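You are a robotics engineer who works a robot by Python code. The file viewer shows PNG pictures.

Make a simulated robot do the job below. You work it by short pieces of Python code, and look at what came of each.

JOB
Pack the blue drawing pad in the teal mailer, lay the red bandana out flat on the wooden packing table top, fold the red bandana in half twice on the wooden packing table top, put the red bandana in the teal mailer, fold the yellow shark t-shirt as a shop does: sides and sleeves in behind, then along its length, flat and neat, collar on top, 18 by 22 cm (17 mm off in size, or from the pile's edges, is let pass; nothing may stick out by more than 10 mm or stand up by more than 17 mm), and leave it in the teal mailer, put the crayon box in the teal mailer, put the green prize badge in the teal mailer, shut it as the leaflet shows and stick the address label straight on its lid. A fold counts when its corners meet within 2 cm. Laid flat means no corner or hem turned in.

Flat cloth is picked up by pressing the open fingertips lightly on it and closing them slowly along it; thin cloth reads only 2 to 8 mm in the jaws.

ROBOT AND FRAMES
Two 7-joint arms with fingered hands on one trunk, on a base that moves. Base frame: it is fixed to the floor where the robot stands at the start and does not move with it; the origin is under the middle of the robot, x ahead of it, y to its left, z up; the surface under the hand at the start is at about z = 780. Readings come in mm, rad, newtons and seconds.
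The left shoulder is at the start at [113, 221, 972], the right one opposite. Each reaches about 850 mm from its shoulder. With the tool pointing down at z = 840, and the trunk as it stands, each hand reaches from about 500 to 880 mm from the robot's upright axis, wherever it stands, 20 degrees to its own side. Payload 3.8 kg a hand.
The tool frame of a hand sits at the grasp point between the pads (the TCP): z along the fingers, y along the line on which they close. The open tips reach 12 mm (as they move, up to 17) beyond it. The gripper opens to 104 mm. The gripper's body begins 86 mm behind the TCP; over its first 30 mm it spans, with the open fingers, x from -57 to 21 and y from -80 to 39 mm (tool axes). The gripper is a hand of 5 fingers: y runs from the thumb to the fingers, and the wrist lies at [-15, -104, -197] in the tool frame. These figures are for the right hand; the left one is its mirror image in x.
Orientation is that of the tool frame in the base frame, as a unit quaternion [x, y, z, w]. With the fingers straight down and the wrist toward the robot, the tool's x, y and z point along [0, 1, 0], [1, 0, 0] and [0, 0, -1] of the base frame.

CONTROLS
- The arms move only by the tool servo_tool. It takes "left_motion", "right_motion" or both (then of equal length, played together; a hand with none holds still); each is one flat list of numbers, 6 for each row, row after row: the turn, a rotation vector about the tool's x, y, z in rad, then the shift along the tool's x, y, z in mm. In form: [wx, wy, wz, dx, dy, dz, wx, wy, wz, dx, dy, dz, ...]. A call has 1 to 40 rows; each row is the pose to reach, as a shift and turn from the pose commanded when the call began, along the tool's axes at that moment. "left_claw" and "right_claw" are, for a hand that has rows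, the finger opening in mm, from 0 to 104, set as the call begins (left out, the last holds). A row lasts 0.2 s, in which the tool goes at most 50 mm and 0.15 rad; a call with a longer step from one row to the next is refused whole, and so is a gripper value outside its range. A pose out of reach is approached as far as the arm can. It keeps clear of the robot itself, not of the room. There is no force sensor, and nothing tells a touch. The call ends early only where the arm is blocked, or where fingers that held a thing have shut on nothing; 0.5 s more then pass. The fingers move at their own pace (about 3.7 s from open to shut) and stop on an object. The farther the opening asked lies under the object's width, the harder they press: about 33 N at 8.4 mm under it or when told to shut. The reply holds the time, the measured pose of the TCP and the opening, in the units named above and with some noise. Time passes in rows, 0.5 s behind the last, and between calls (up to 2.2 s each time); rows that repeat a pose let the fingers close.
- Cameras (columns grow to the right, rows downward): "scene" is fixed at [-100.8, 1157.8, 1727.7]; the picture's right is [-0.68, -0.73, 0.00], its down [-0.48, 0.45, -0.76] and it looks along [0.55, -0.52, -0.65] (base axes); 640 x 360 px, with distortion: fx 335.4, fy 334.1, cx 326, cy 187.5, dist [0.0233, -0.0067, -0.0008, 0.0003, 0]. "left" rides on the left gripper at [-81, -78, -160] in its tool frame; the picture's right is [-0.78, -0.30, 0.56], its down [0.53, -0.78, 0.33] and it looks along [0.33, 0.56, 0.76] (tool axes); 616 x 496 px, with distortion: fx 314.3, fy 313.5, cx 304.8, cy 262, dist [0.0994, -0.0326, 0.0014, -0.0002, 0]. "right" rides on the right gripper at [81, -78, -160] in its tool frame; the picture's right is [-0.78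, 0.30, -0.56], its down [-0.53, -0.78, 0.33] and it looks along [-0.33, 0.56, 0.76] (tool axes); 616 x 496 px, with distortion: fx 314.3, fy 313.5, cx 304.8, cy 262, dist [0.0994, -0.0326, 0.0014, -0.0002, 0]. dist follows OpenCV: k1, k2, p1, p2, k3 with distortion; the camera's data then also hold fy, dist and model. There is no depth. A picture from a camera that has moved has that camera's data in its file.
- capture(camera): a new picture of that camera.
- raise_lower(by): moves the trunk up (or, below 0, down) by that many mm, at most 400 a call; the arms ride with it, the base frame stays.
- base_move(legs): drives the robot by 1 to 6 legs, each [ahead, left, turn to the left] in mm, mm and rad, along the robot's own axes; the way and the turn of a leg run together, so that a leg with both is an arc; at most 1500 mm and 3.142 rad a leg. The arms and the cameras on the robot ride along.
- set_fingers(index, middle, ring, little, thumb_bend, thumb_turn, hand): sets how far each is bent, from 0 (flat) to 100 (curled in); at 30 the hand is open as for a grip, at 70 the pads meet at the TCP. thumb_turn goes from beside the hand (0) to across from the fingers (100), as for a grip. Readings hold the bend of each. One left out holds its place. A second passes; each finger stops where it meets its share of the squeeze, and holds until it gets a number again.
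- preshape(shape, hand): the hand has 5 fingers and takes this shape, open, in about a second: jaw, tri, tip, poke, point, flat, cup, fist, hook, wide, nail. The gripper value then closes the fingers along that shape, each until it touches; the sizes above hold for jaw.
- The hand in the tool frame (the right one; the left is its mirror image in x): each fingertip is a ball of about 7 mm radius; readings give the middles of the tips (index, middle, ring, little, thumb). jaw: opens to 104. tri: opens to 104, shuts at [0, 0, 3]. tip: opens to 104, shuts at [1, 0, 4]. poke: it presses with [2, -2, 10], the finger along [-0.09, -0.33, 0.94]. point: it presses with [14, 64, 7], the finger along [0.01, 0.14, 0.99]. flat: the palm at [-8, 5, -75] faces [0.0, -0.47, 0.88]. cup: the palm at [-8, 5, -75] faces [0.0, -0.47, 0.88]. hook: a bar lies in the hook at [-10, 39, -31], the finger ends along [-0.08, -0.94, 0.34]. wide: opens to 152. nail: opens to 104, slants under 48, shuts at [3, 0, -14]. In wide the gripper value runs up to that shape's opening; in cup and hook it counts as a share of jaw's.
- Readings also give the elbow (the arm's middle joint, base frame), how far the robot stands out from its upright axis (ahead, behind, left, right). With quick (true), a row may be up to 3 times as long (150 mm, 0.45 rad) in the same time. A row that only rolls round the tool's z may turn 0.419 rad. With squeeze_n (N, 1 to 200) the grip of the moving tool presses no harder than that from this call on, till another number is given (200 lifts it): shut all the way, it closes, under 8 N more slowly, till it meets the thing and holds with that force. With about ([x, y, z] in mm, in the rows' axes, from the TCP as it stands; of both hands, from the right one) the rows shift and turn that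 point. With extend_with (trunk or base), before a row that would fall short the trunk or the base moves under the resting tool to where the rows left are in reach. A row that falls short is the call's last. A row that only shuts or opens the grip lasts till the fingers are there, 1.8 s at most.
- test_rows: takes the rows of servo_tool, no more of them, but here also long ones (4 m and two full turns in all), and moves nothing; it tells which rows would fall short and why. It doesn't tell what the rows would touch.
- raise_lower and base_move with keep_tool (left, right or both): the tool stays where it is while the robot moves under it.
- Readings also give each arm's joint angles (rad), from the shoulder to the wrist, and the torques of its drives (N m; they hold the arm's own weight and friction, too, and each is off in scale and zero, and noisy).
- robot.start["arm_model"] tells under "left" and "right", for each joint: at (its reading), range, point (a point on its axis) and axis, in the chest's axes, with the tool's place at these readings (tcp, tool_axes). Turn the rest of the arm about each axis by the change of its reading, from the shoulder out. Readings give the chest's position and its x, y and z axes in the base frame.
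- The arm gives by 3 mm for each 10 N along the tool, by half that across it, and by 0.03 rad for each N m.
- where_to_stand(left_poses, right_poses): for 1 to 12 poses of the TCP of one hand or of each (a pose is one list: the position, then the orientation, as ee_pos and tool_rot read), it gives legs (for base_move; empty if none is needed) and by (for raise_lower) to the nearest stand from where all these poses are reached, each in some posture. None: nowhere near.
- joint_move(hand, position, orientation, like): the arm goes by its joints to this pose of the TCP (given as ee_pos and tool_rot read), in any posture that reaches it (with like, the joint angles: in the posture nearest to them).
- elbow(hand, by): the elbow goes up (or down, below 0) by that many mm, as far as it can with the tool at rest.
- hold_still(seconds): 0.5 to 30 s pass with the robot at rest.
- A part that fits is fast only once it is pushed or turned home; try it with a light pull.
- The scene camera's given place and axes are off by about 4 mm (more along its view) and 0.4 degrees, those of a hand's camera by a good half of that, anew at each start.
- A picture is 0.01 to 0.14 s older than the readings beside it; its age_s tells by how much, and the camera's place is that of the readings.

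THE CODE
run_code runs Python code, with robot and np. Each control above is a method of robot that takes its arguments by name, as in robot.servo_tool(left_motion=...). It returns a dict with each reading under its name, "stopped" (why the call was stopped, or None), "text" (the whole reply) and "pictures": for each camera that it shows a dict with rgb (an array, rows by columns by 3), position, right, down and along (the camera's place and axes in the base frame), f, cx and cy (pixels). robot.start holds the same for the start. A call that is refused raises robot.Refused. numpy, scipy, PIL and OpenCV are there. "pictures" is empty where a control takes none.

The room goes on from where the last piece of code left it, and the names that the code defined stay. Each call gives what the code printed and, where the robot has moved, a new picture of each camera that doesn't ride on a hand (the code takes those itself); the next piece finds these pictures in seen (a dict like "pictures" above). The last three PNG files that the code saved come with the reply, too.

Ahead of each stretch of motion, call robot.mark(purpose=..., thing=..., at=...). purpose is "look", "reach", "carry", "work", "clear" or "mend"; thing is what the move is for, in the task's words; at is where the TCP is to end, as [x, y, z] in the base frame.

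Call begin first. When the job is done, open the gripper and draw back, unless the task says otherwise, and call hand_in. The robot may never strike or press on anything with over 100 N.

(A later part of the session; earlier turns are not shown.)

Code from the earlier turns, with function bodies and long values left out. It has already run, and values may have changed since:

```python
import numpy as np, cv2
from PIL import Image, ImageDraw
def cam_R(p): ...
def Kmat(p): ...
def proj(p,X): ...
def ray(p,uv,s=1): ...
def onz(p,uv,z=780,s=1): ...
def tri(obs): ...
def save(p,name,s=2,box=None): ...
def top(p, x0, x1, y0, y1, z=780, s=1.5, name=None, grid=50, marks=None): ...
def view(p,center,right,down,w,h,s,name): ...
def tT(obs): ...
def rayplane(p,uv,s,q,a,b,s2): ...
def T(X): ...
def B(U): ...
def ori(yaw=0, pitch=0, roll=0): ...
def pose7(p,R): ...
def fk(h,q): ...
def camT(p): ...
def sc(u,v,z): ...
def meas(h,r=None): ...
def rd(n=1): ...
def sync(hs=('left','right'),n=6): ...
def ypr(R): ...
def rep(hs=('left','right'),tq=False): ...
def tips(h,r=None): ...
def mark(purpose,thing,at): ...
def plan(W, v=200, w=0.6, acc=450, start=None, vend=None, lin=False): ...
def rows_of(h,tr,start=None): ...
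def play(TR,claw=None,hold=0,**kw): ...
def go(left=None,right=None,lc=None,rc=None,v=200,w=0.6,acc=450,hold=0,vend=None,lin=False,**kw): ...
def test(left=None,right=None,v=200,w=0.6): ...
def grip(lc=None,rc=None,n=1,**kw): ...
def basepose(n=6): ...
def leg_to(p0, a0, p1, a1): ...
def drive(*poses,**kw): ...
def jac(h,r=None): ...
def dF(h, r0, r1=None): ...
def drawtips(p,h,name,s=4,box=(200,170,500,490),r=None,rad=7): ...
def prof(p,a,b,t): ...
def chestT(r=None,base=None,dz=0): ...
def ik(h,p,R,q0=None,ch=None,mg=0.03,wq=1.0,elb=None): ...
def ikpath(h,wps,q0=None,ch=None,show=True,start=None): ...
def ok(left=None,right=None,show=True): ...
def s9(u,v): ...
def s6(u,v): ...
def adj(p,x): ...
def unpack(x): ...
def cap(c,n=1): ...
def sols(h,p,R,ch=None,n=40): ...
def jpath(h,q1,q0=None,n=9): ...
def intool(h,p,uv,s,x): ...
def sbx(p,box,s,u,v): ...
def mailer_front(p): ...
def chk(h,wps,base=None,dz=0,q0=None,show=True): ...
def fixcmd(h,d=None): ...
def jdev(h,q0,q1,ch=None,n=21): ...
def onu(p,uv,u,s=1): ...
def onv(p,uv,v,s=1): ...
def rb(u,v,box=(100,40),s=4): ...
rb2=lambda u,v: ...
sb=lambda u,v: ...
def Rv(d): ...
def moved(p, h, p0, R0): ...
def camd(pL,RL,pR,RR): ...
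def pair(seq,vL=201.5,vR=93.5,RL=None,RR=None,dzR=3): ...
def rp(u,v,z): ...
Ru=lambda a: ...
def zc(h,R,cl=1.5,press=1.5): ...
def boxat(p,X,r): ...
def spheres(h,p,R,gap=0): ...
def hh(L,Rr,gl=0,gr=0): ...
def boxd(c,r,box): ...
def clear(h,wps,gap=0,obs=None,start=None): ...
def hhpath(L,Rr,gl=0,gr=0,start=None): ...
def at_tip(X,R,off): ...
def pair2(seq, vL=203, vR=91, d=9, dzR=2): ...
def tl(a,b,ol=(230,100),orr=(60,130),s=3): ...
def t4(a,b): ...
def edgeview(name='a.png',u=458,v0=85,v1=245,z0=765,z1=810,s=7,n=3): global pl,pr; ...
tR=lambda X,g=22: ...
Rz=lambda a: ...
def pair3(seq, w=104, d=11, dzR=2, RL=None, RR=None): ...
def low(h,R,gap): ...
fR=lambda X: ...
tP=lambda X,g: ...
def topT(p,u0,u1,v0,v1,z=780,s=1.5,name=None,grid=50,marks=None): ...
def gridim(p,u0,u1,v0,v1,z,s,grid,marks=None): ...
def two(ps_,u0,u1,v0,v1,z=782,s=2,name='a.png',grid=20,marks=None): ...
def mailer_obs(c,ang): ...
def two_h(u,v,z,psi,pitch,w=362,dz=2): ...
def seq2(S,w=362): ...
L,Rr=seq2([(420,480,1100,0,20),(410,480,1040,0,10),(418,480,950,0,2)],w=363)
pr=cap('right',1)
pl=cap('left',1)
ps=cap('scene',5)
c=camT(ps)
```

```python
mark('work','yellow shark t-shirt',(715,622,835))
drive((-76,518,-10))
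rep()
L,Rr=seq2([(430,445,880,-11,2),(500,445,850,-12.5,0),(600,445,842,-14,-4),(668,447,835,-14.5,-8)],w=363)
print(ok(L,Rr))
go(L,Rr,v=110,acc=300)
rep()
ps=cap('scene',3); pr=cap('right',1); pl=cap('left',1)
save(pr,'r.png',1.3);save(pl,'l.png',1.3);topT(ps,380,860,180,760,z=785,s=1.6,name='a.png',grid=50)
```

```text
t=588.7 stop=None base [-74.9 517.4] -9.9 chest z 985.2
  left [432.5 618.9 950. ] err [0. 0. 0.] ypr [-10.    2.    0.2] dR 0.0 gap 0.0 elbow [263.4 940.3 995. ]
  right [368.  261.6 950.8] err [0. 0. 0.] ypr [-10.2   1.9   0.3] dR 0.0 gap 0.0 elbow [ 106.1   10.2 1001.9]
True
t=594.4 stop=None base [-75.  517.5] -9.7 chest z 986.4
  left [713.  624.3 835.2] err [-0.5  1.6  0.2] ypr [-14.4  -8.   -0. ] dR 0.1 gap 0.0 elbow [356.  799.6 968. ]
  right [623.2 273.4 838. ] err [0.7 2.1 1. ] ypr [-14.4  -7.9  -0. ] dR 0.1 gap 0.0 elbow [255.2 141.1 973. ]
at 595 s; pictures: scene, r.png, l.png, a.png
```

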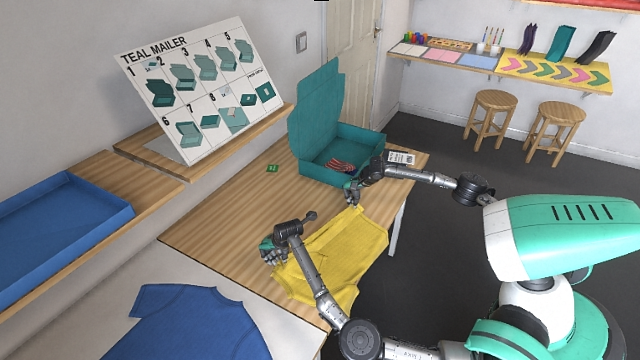

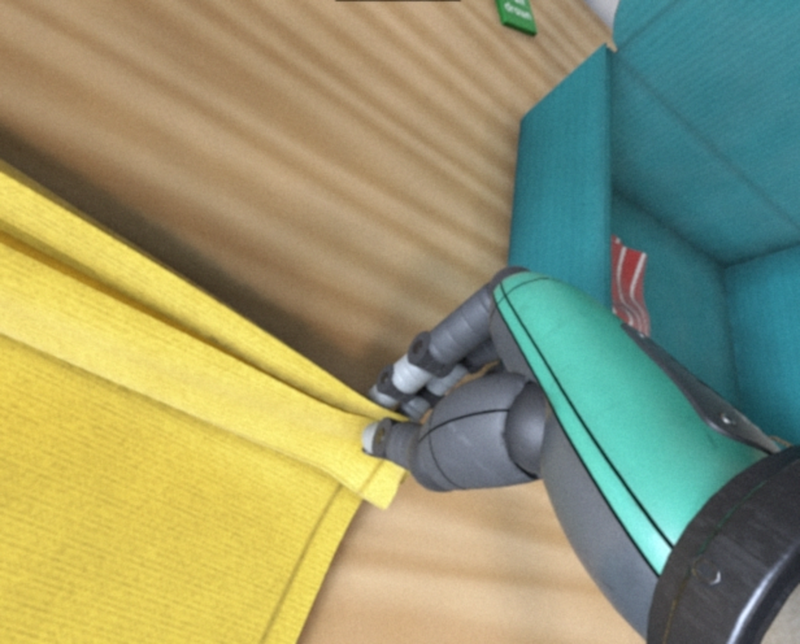

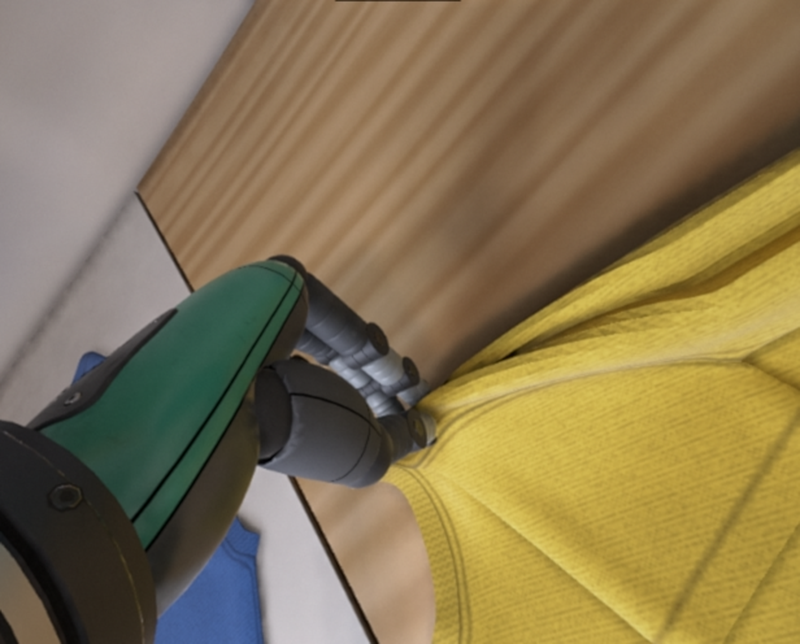

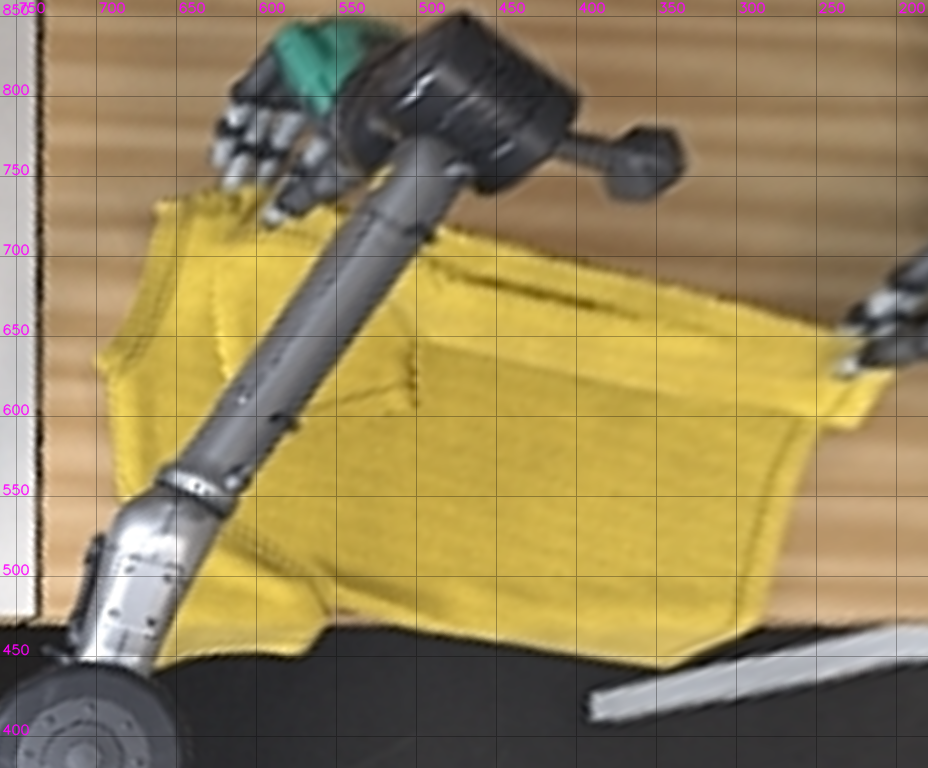

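```python
L,Rr=seq2([(684,444,815,-14.5,-11),(691,443,801,-14.5,-13)],w=363)
print(ok(L,Rr))
mark('work','yellow shark t-shirt',L[-1][0])
go(L,Rr,v=70,acc=300)
rep()
ps=cap('scene',3); pr=cap('right',1); pl=cap('left',1)
save(pr,'r.png',1.3);save(pl,'l.png',1.3);topT(ps,380,860,180,760,z=785,s=1.6,name='a.png',grid=50)
```

```text
True
t=597.6 stop=None base [-75.  517.5] -9.7 chest z 986.4
  left [737.2 619.  800.8] err [ 0.7  0.3 -0.2] ypr [-14.3 -12.9  -0.2] dR 0.3 gap 0.0 elbow [368.  728.6 976.1]
  right [645.8 267.5 804. ] err [0.2 0.2 1. ] ypr [-14.3 -12.8  -0.2] dR 0.4 gap 0.0 elbow [272.7 179.8 968.1]
at 598 s; pictures: scene, r.png, l.png, a.png
```

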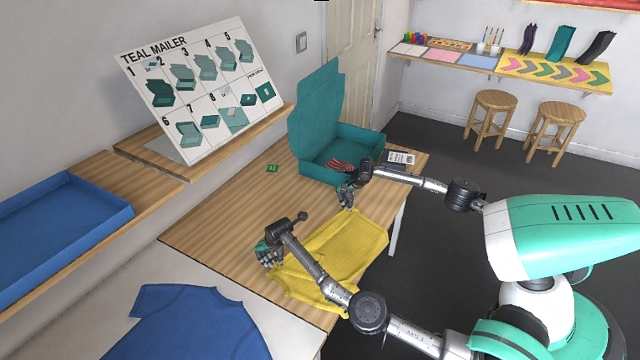

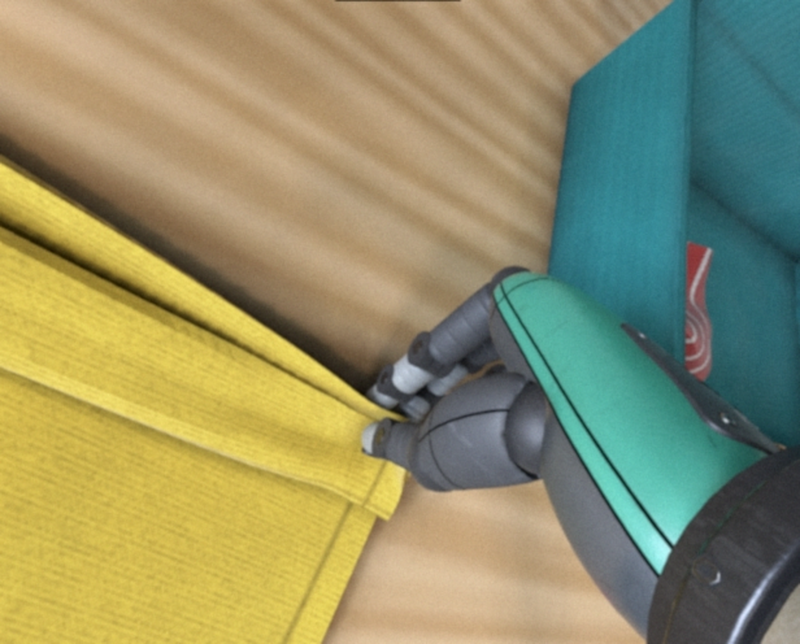

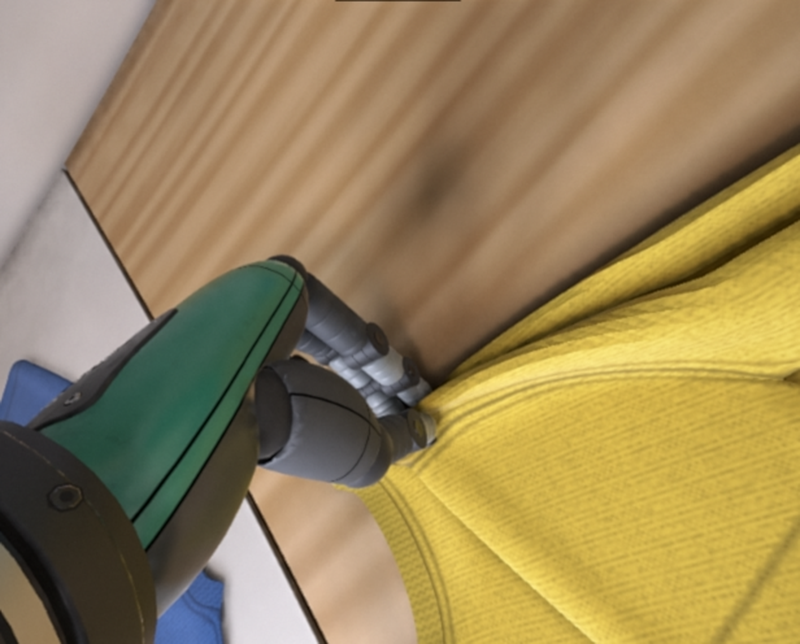

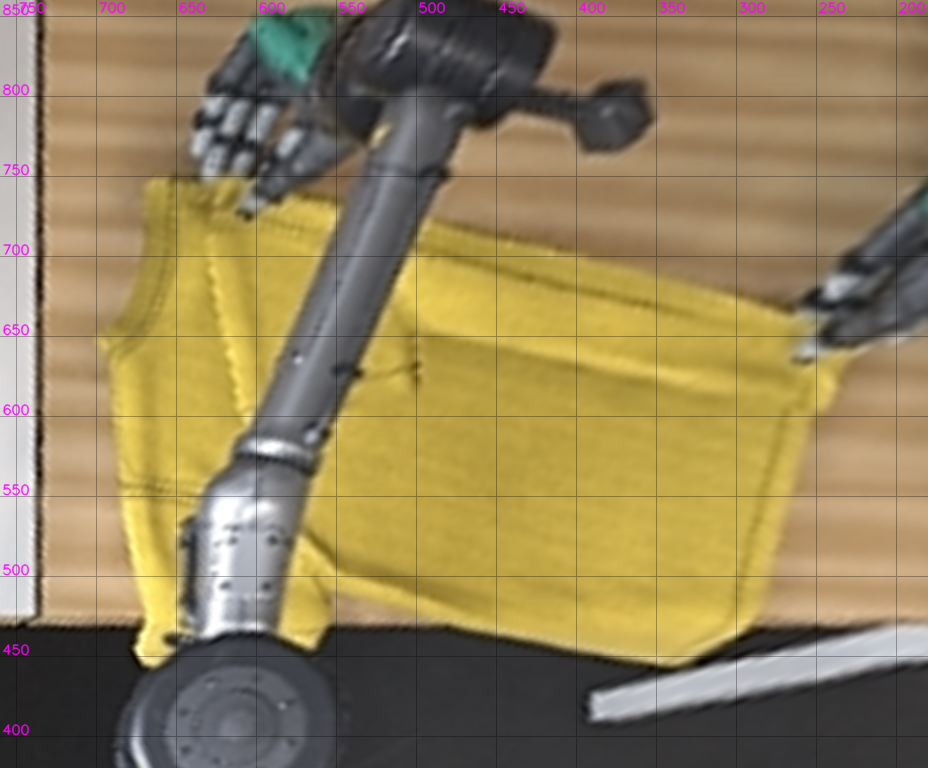

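```python
R=ori(-14.5,-13)
L=[((747,616,800),R)];Rr=[((659,264.5,803),R)]
L2=[((748,616,822),ori(-14.5,-10)),((735,619,852),ori(-14,-3))];Rr2=[((661,264,825),ori(-14.5,-10)),((650,267,855),ori(-14,-3))]
print(ok(L+L2,Rr+Rr2))
if ok(L+L2,Rr+Rr2,show=False):
    go(L,Rr,v=50)
    mark('clear','yellow shark t-shirt',L2[-1][0])
    grip(lc=28,rc=28,n=1)
    rep()
    go(L2,Rr2,v=70)
    rep()
    ps=cap('scene',3); pr=cap('right',1); pl=cap('left',1)
    save(pr,'r.png',1.5);save(pl,'l.png',1.5);topT(ps,380,860,180,760,z=785,s=1.6,name='a.png',grid=50)
```

```text
True
t=600.0 stop=None base [-74.9 517.5] -9.7 chest z 986.4
  left [744.7 617.4 800.4] err [-2.3  1.4  0.4] ypr [-14.3 -12.7  -0.1] dR 0.4 gap 30.9 elbow [366.3 690.3 990.2]
  right [658.9 264.9 803.8] err [-0.1  0.4  0.8] ypr [-14.3 -12.8  -0.2] dR 0.4 gap 28.8 elbow [279.1 200.6 973. ]
t=601.6 stop=None base [-75.  517.5] -9.7 chest z 986.0
  left [732.2 620.8 852.2] err [-2.8  1.8  0.2] ypr [-13.9  -2.7  -0.2] dR 0.4 gap 30.7 elbow [356.1 799.6 975.1]
  right [650.4 267.6 856. ] err [0.4 0.6 1. ] ypr [-14.1  -2.9   0.1] dR 0.1 gap 28.8 elbow [259.9 150.1 984.1]
at 602 s; pictures: scene, r.png, l.png, a.png
```

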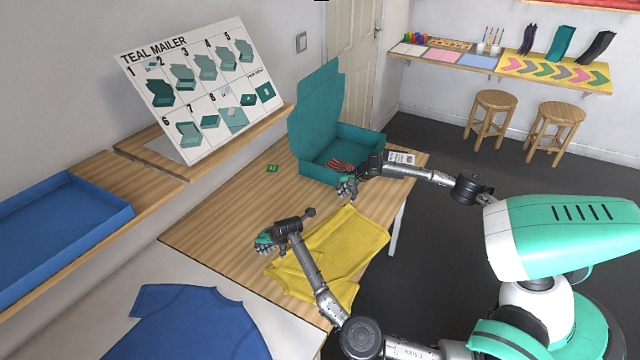

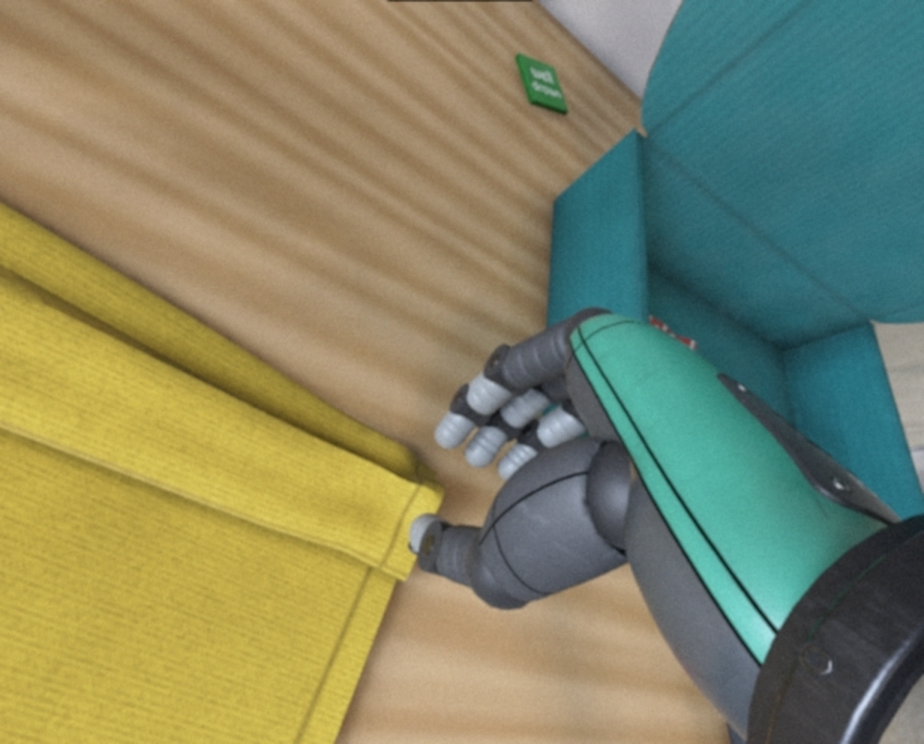

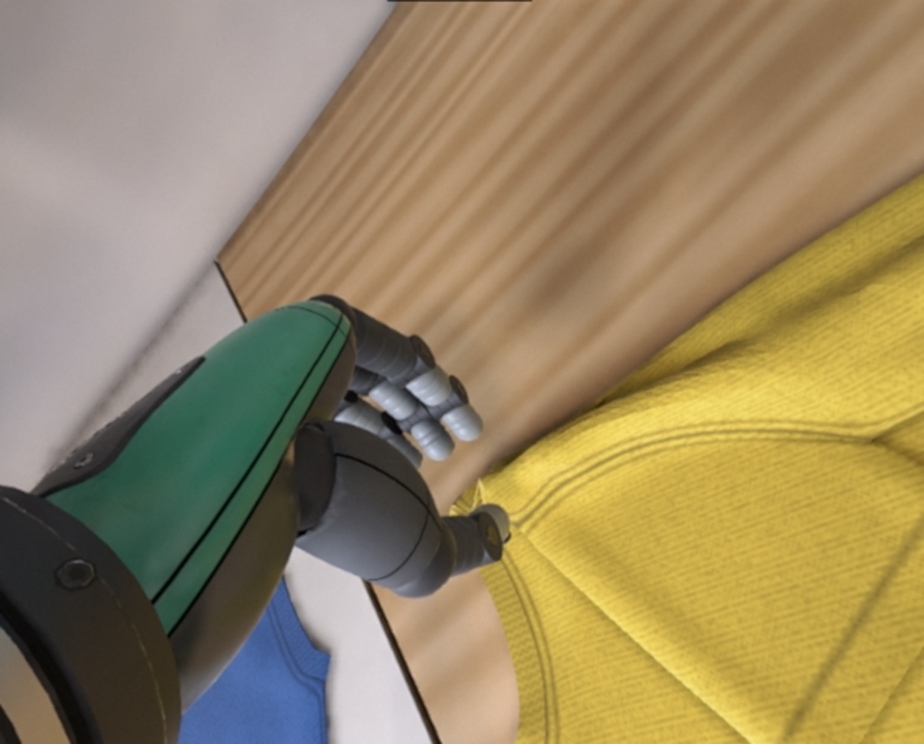

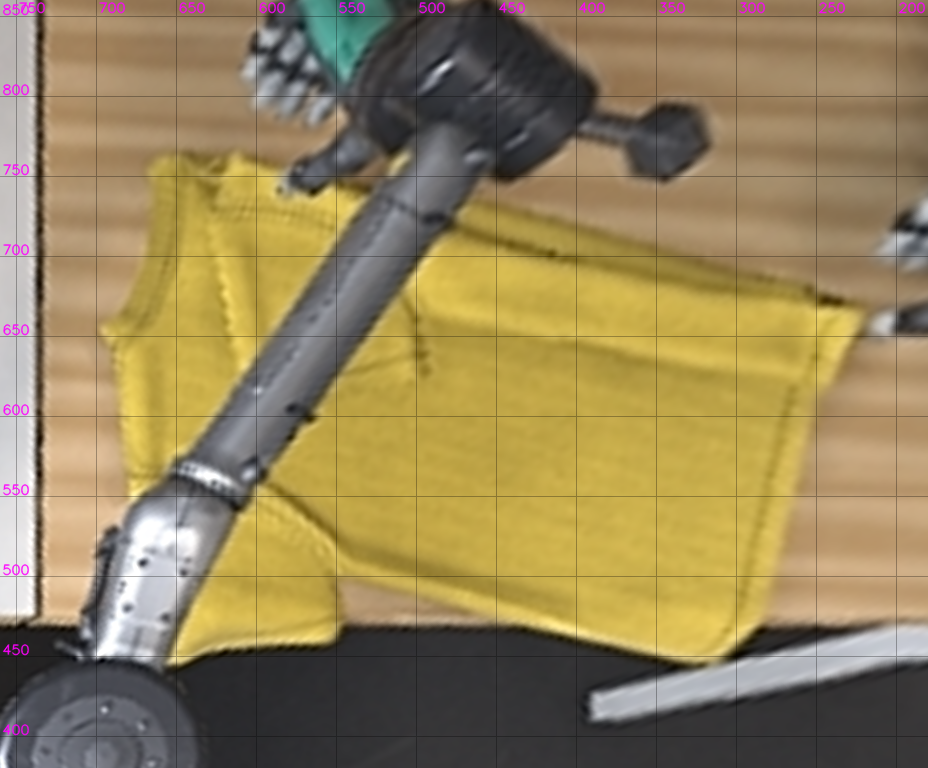

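```python
pr=cap('right',3); pl=cap('left',3); ps=cap('scene',4)
save(pr,'r.png',6,(200,270,330,410));save(pl,'l.png',6,(280,260,420,400))
two([pl,pr],560,800,210,700,z=790,s=1.45,name='a.png',grid=20)
```

```text
at 602 s; pictures: r.png, l.png, a.png
```

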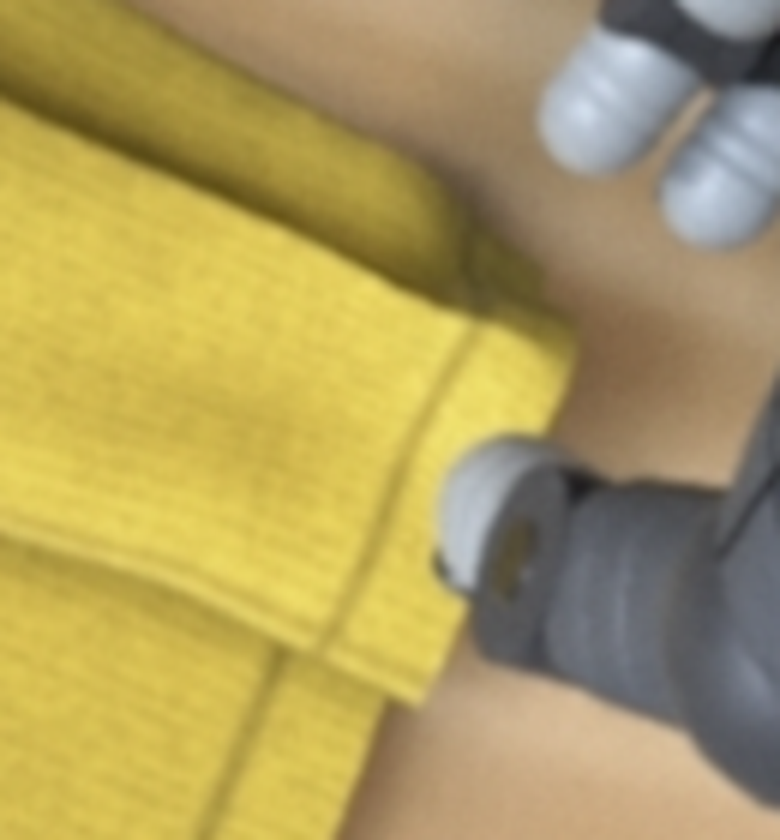

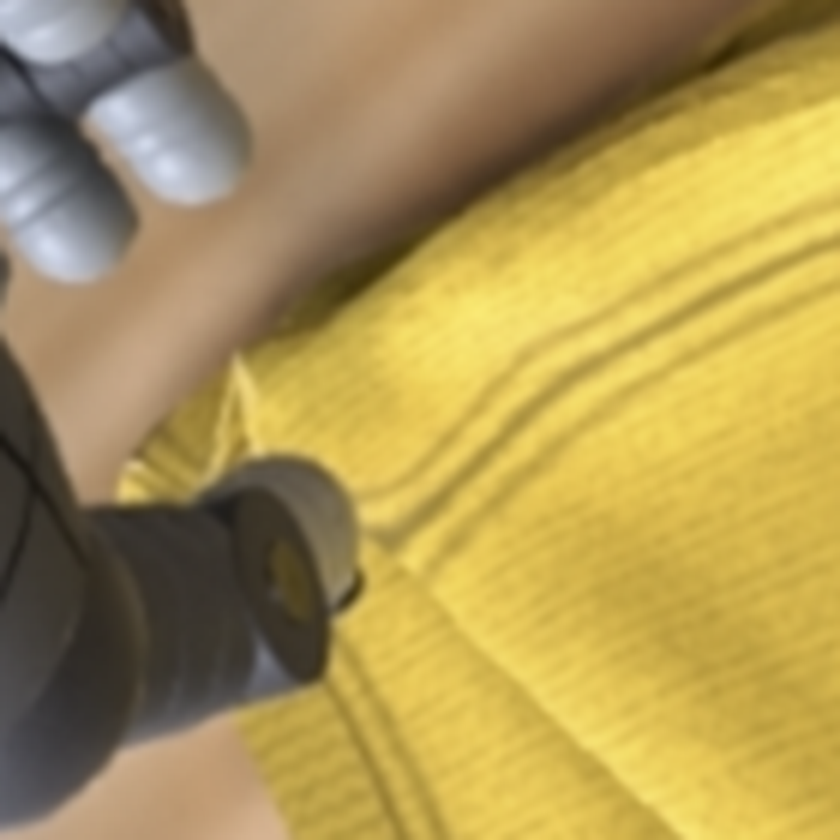

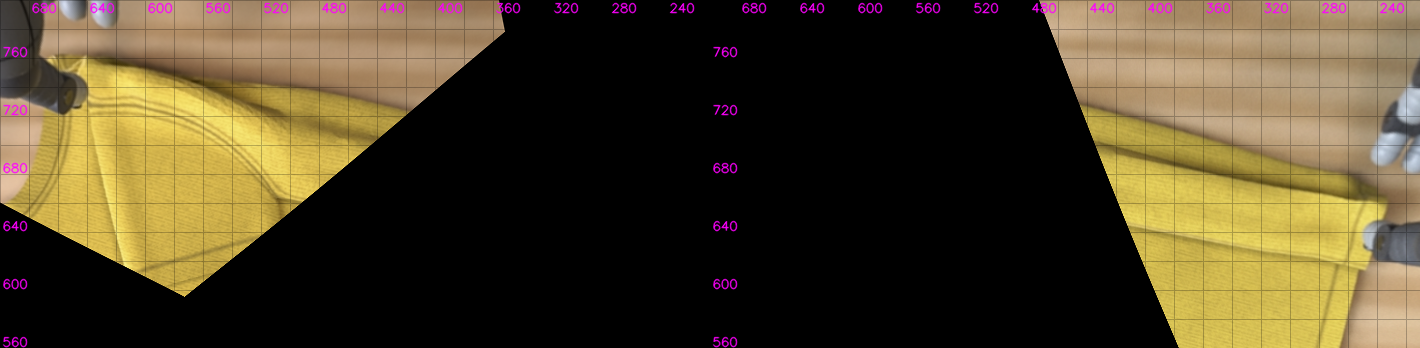

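```python
save(ps,'s.png',14,(325,195,385,245))
for z in (785,795,805,815):
    print(z,[np.round(T(onz(pr,(200+x/6,270+y/6),z,1))[:2]).tolist() for x,y in [(578,345),(480,315),(420,705),(385,700),(470,195),(0,100)]])
c=camT(ps)
for z in (785,795,805,815):
    print(z,[np.round((np.array(proj(c,np.array([T(onz(pr,(200+x/6,270+y/6),z,1))]))).ravel()-[325,195]+.5)*14).tolist() for x,y in [(578,345),(480,315),(420,705),(385,700),(470,195),(0,100)]])
save(ps,'s2.png',14,(255,245,315,300))
```

```text
785 [[663.0, 229.0], [663.0, 245.0], [614.0, 245.0], [614.0, 250.0], [679.0, 250.0], [674.0, 315.0]]
795 [[660.0, 235.0], [660.0, 250.0], [613.0, 250.0], [613.0, 255.0], [676.0, 255.0], [671.0, 317.0]]
805 [[657.0, 241.0], [658.0, 256.0], [613.0, 255.0], [613.0, 260.0], [672.0, 260.0], [668.0, 319.0]]
815 [[655.0, 247.0], [655.0, 261.0], [612.0, 260.0], [612.0, 265.0], [669.0, 265.0], [664.0, 321.0]]
785 [[322.0, 128.0], [296.0, 161.0], [451.0, 219.0], [444.0, 230.0], [239.0, 152.0], [150.0, 299.0]]
795 [[323.0, 118.0], [297.0, 150.0], [447.0, 206.0], [440.0, 216.0], [243.0, 141.0], [157.0, 283.0]]
805 [[324.0, 108.0], [299.0, 139.0], [443.0, 192.0], [437.0, 202.0], [246.0, 130.0], [164.0, 266.0]]
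815 [[324.0, 98.0], [301.0, 127.0], [439.0, 178.0], [433.0, 188.0], [250.0, 119.0], [171.0, 249.0]]
at 602 s; pictures: s.png, s2.png
```

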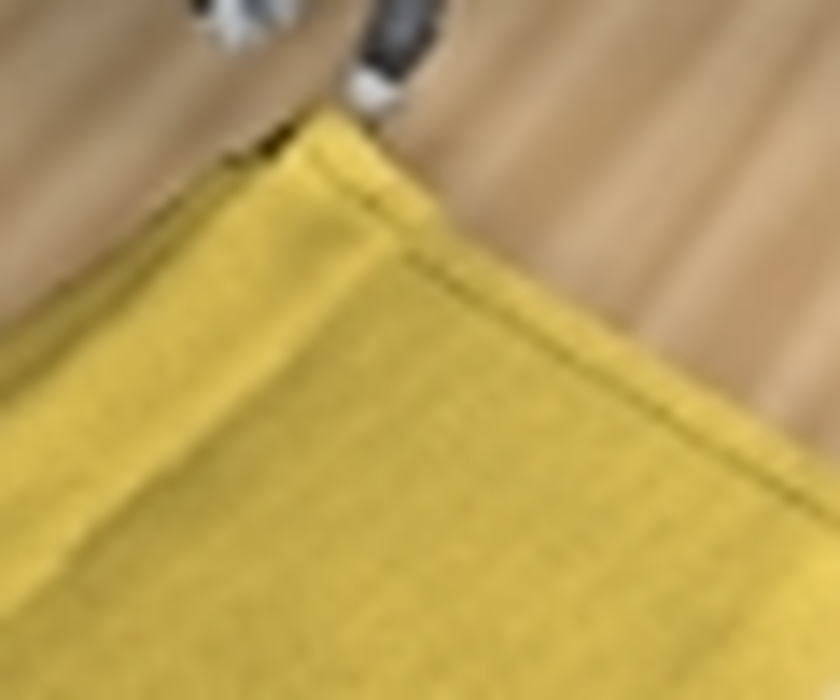

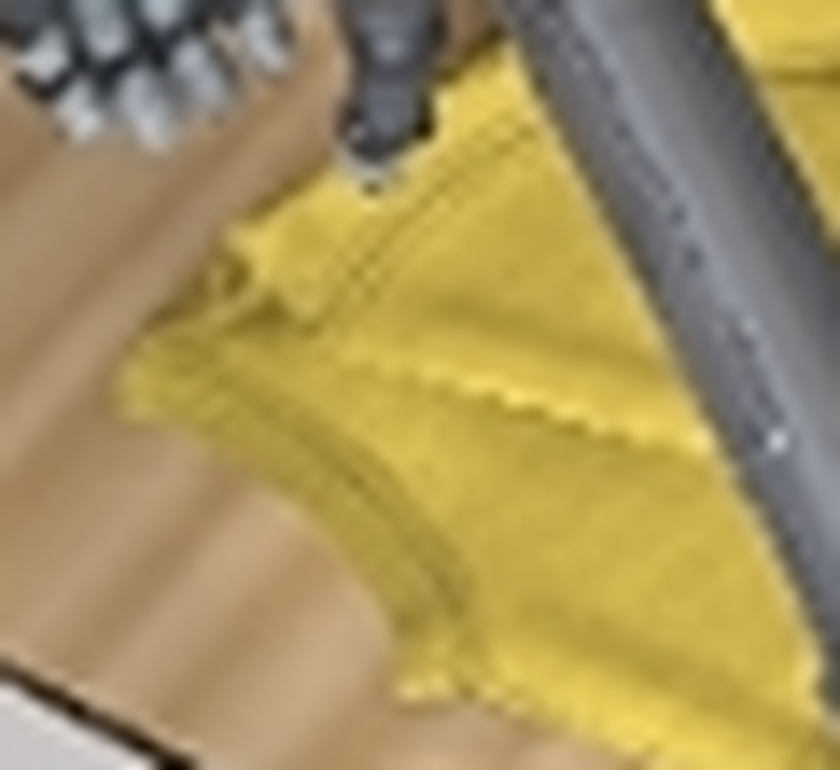

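```python
def pz(p,x,y,box,s): return (p,(box[0]+x/s,box[1]+y/s),1)
bl=(280,260);bs=(255,245)
for nm,a,b in [('peak',(240,355),(225,248)),('Zin',(205,485),(215,305)),('neckA',(130,465),(160,335)),('seam',(385,535),(318,335))]:
    print(nm,tT([pz(pl,*a,bl,6),pz(ps,*b,bs,14)]))
print('hemB',tT([pz(pr,578,345,(200,270),6),pz(ps,327,103,(325,195),14)]),tT([pz(pr,420,705,(200,270),6),pz(ps,445,208,(325,195),14)]))
psi=-15.5;dd=Rz(psi)@[1.,0,0];ee=Rz(psi)@[0,1.,0]
def shv(p,z,name,c=(650,460),w=560,h=340,s=2):
    view(camT(p),(c[0],c[1],z),-ee,-dd,w,h,s,name)
    im=np.array(Image.open(name))
    for k in range(-int(h/2/20),int(h/2/20)+1):
        y=int((h/2-k*20)*s);cv2.line(im,(0,y),(im.shape[1],y),(90,90,90),1);cv2.putText(im,str(k*20),(2,y-2),0,.4,(255,0,255))
    for k in range(-int(w/2/50),int(w/2/50)+1):
        x=int((w/2-k*50)*s);cv2.line(im,(x,0),(x,im.shape[0]),(90,90,90),1);cv2.putText(im,str(k*50),(x+2,12),0,.4,(255,0,255))
    Image.fromarray(im).save(name);return im
shv(ps,787,'a.png');shv(pl,787,'b.png');_=shv(pr,787,'c.png')
```

```text
peak (array([747.2, 632.3, 811.7]), [2.0, 2.0])
Zin (array([739.2, 646.3, 810.7]), [1.2, 1.2])
neckA (array([750.1, 655.9, 804.6]), [2.5, 2.5])
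seam (array([721.7, 634.6, 798. ]), [3.2, 3.2])
hemB (array([656.3, 239.7, 804. ]), [1.5, 1.5]) (array([613.5, 246.3, 788. ]), [0.2, 0.2])
at 602 s; pictures: a.png, b.png, c.png
```

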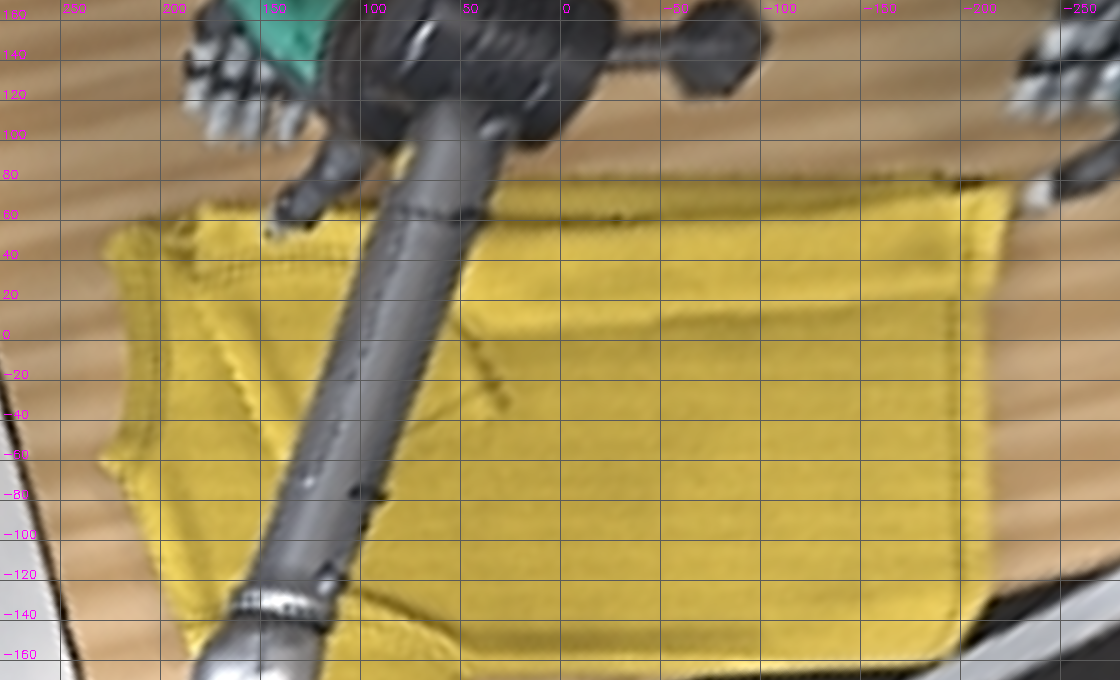

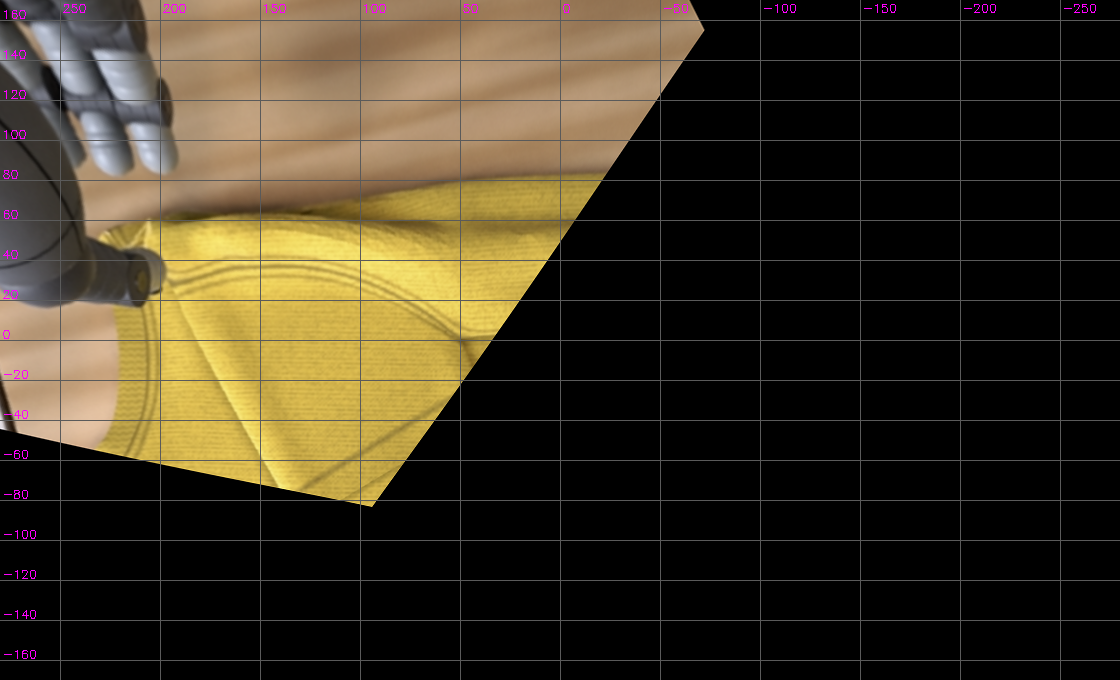

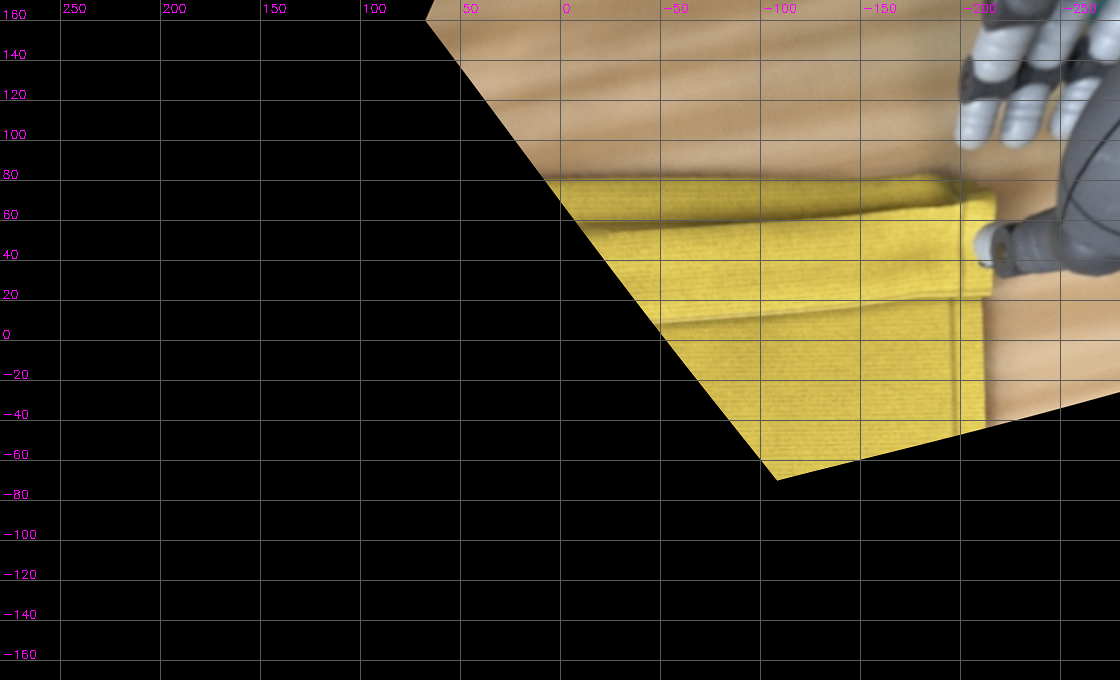

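```python
C0=np.array([650,460,0.])
def SF(d,e,z): return C0+d*dd+e*ee+np.array([0,0,z])
Rf=ori(psi,-8);off=np.array([0,57,3.5])
def ft(d,e,z,R=Rf,off=off): return (SF(d,e,z)-R@off,R)
L=[ft(27,165,845),ft(30,165,813),ft(55,165,807),ft(72,165,798),ft(82,165,789)]
Rr=[ft(56,-180,848),ft(58,-180,822),ft(64,-180,808),ft(69,-180,799),ft(72,-180,792.5)]
print([np.round(x[0]) for x in L],ok(L,Rr))
mark('work','yellow shark t-shirt',L[-1][0])
go(L[:1],Rr[:1],lc=100,rc=100,v=40,hold=4)
rep()
for h in ('left','right'):
    p,R=meas(h)[:2];print(h,np.round((tips(h)-p)@R,1).tolist())
```

```text
[array([666., 627., 856.]), array([669., 626., 824.]), array([693., 619., 818.]), array([710., 615., 809.]), array([719., 612., 800.])] True
t=604.5 stop=None base [-75.  517.5] -9.7 chest z 986.0
  left [664.2 628.1 855.7] err [-2.   1.4 -0.7] ypr [-15.5  -7.5  -0. ] dR 0.5 gap 93.0 elbow [337.8 847.5 967.9]
  right [601.5 287.3 860.5] err [-0.4  0.8  1.1] ypr [-15.3  -7.8  -0.2] dR 0.3 gap 97.7 elbow [250.  132.2 983.1]
left [[-5.4, 55.9, 2.9], [10.9, 56.9, 3.4], [26.8, 57.8, -0.1], [43.2, 56.3, -19.0], [0.4, -57.7, 1.6]]
right [[5.7, 54.7, 4.0], [-10.6, 57.5, 3.5], [-28.7, 57.6, 0.9], [-42.3, 53.3, -17.9], [0.1, -57.8, 2.5]]
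at 605 s; pictures: scene
```

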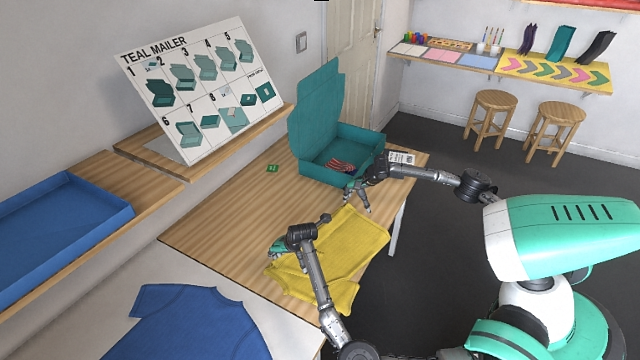

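```python
go(L[1:],Rr[1:],v=60)
rep()
pr=cap('right',1); pl=cap('left',1)
save(pl,'l0.png',1.3)
mark('clear','yellow shark t-shirt',ft(70,165,850)[0])
go([ft(82,165,810),ft(70,165,850)],[ft(72,-180,812),ft(62,-180,852)],v=100)
pr=cap('right',2); pl=cap('left',2); ps=cap('scene',3)
a=shv(ps,787,'t.png');b=shv(pl,787,'t.png');c=shv(pr,787,'t.png')
m=b.copy();m[:,570:]=c[:,570:]
Image.fromarray(np.vstack([a,m])).save('a.png');save(pl,'l.png',1.5)
```

```text
t=609.0 stop=None base [-75.  517.5] -9.7 chest z 984.8
  left [716.4 613.7 800.3] err [-2.8  1.7 -0.1] ypr [-15.6  -7.7   0.1] dR 0.3 gap 93.0 elbow [357.2 797.2 955.2]
  right [617.2 282.9 805.4] err [-0.1  0.7  1.5] ypr [-15.3  -7.8  -0.2] dR 0.3 gap 97.7 elbow [252.4 136.8 961.1]
at 613 s; pictures: scene, t.png, a.png, l.png
```

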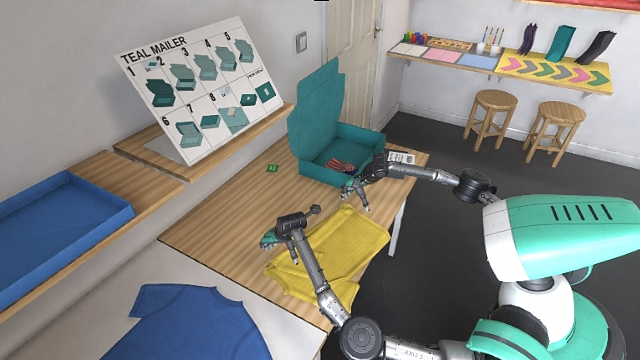

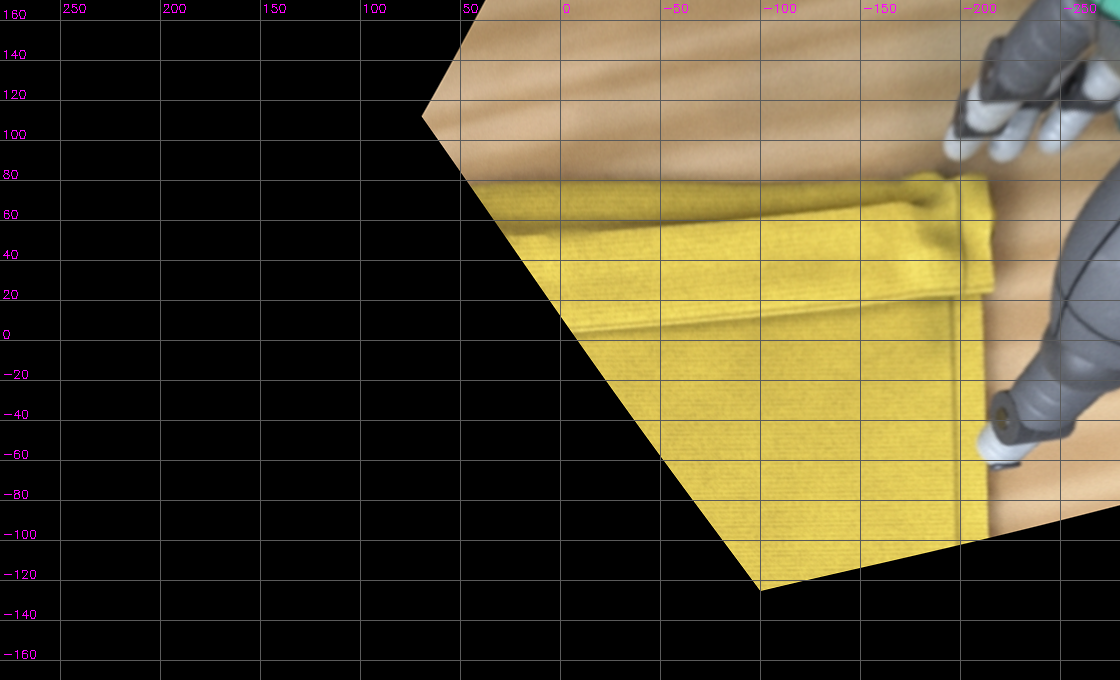

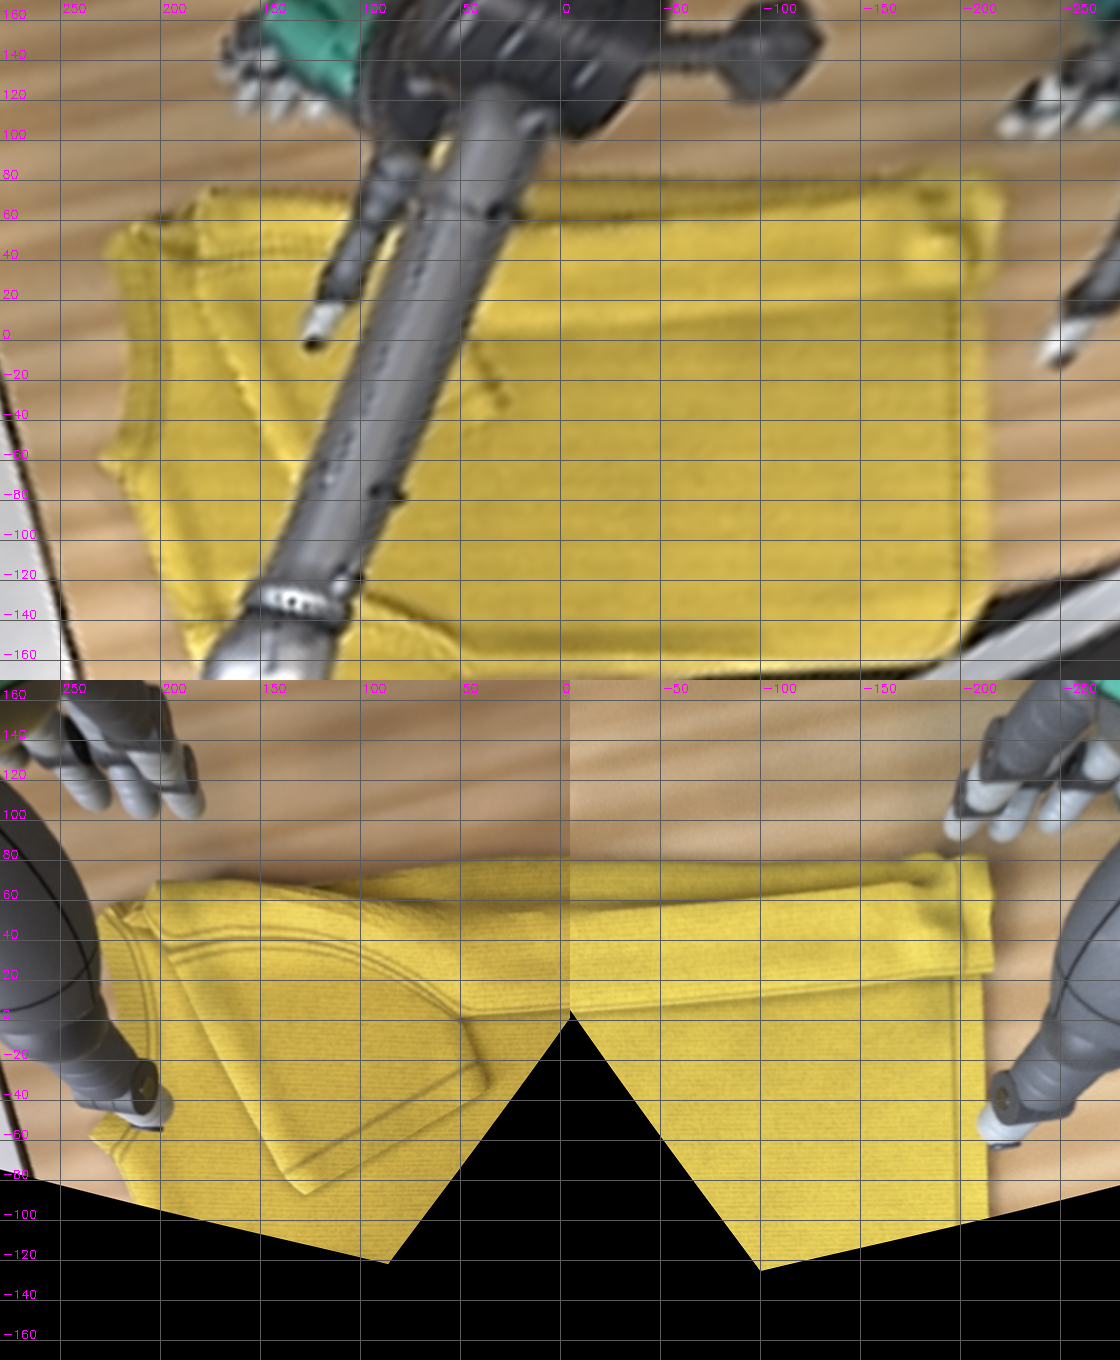

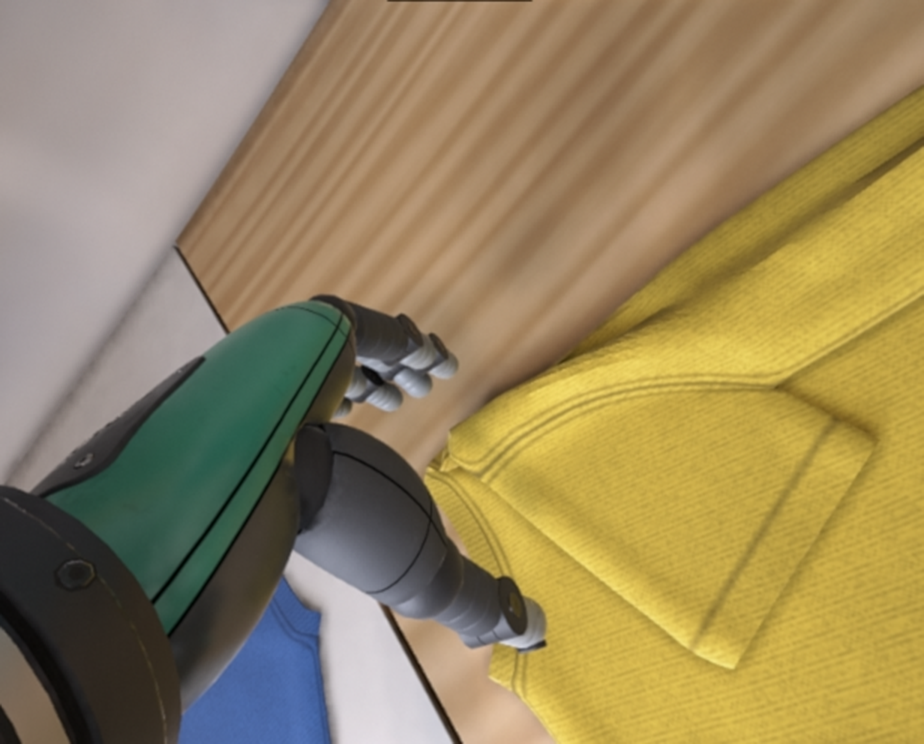

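```python
ps=cap('scene',5);pl=cap('left',3)
save(ps,'s2.png',16,(258,250,308,292));save(pl,'l.png',8,(265,250,365,340))
Image.open('l0.png').crop((300,200,800,600)).resize((1000,800)).save('l1.png')
```

```text
at 617 s; pictures: s2.png, l.png, l1.png
```

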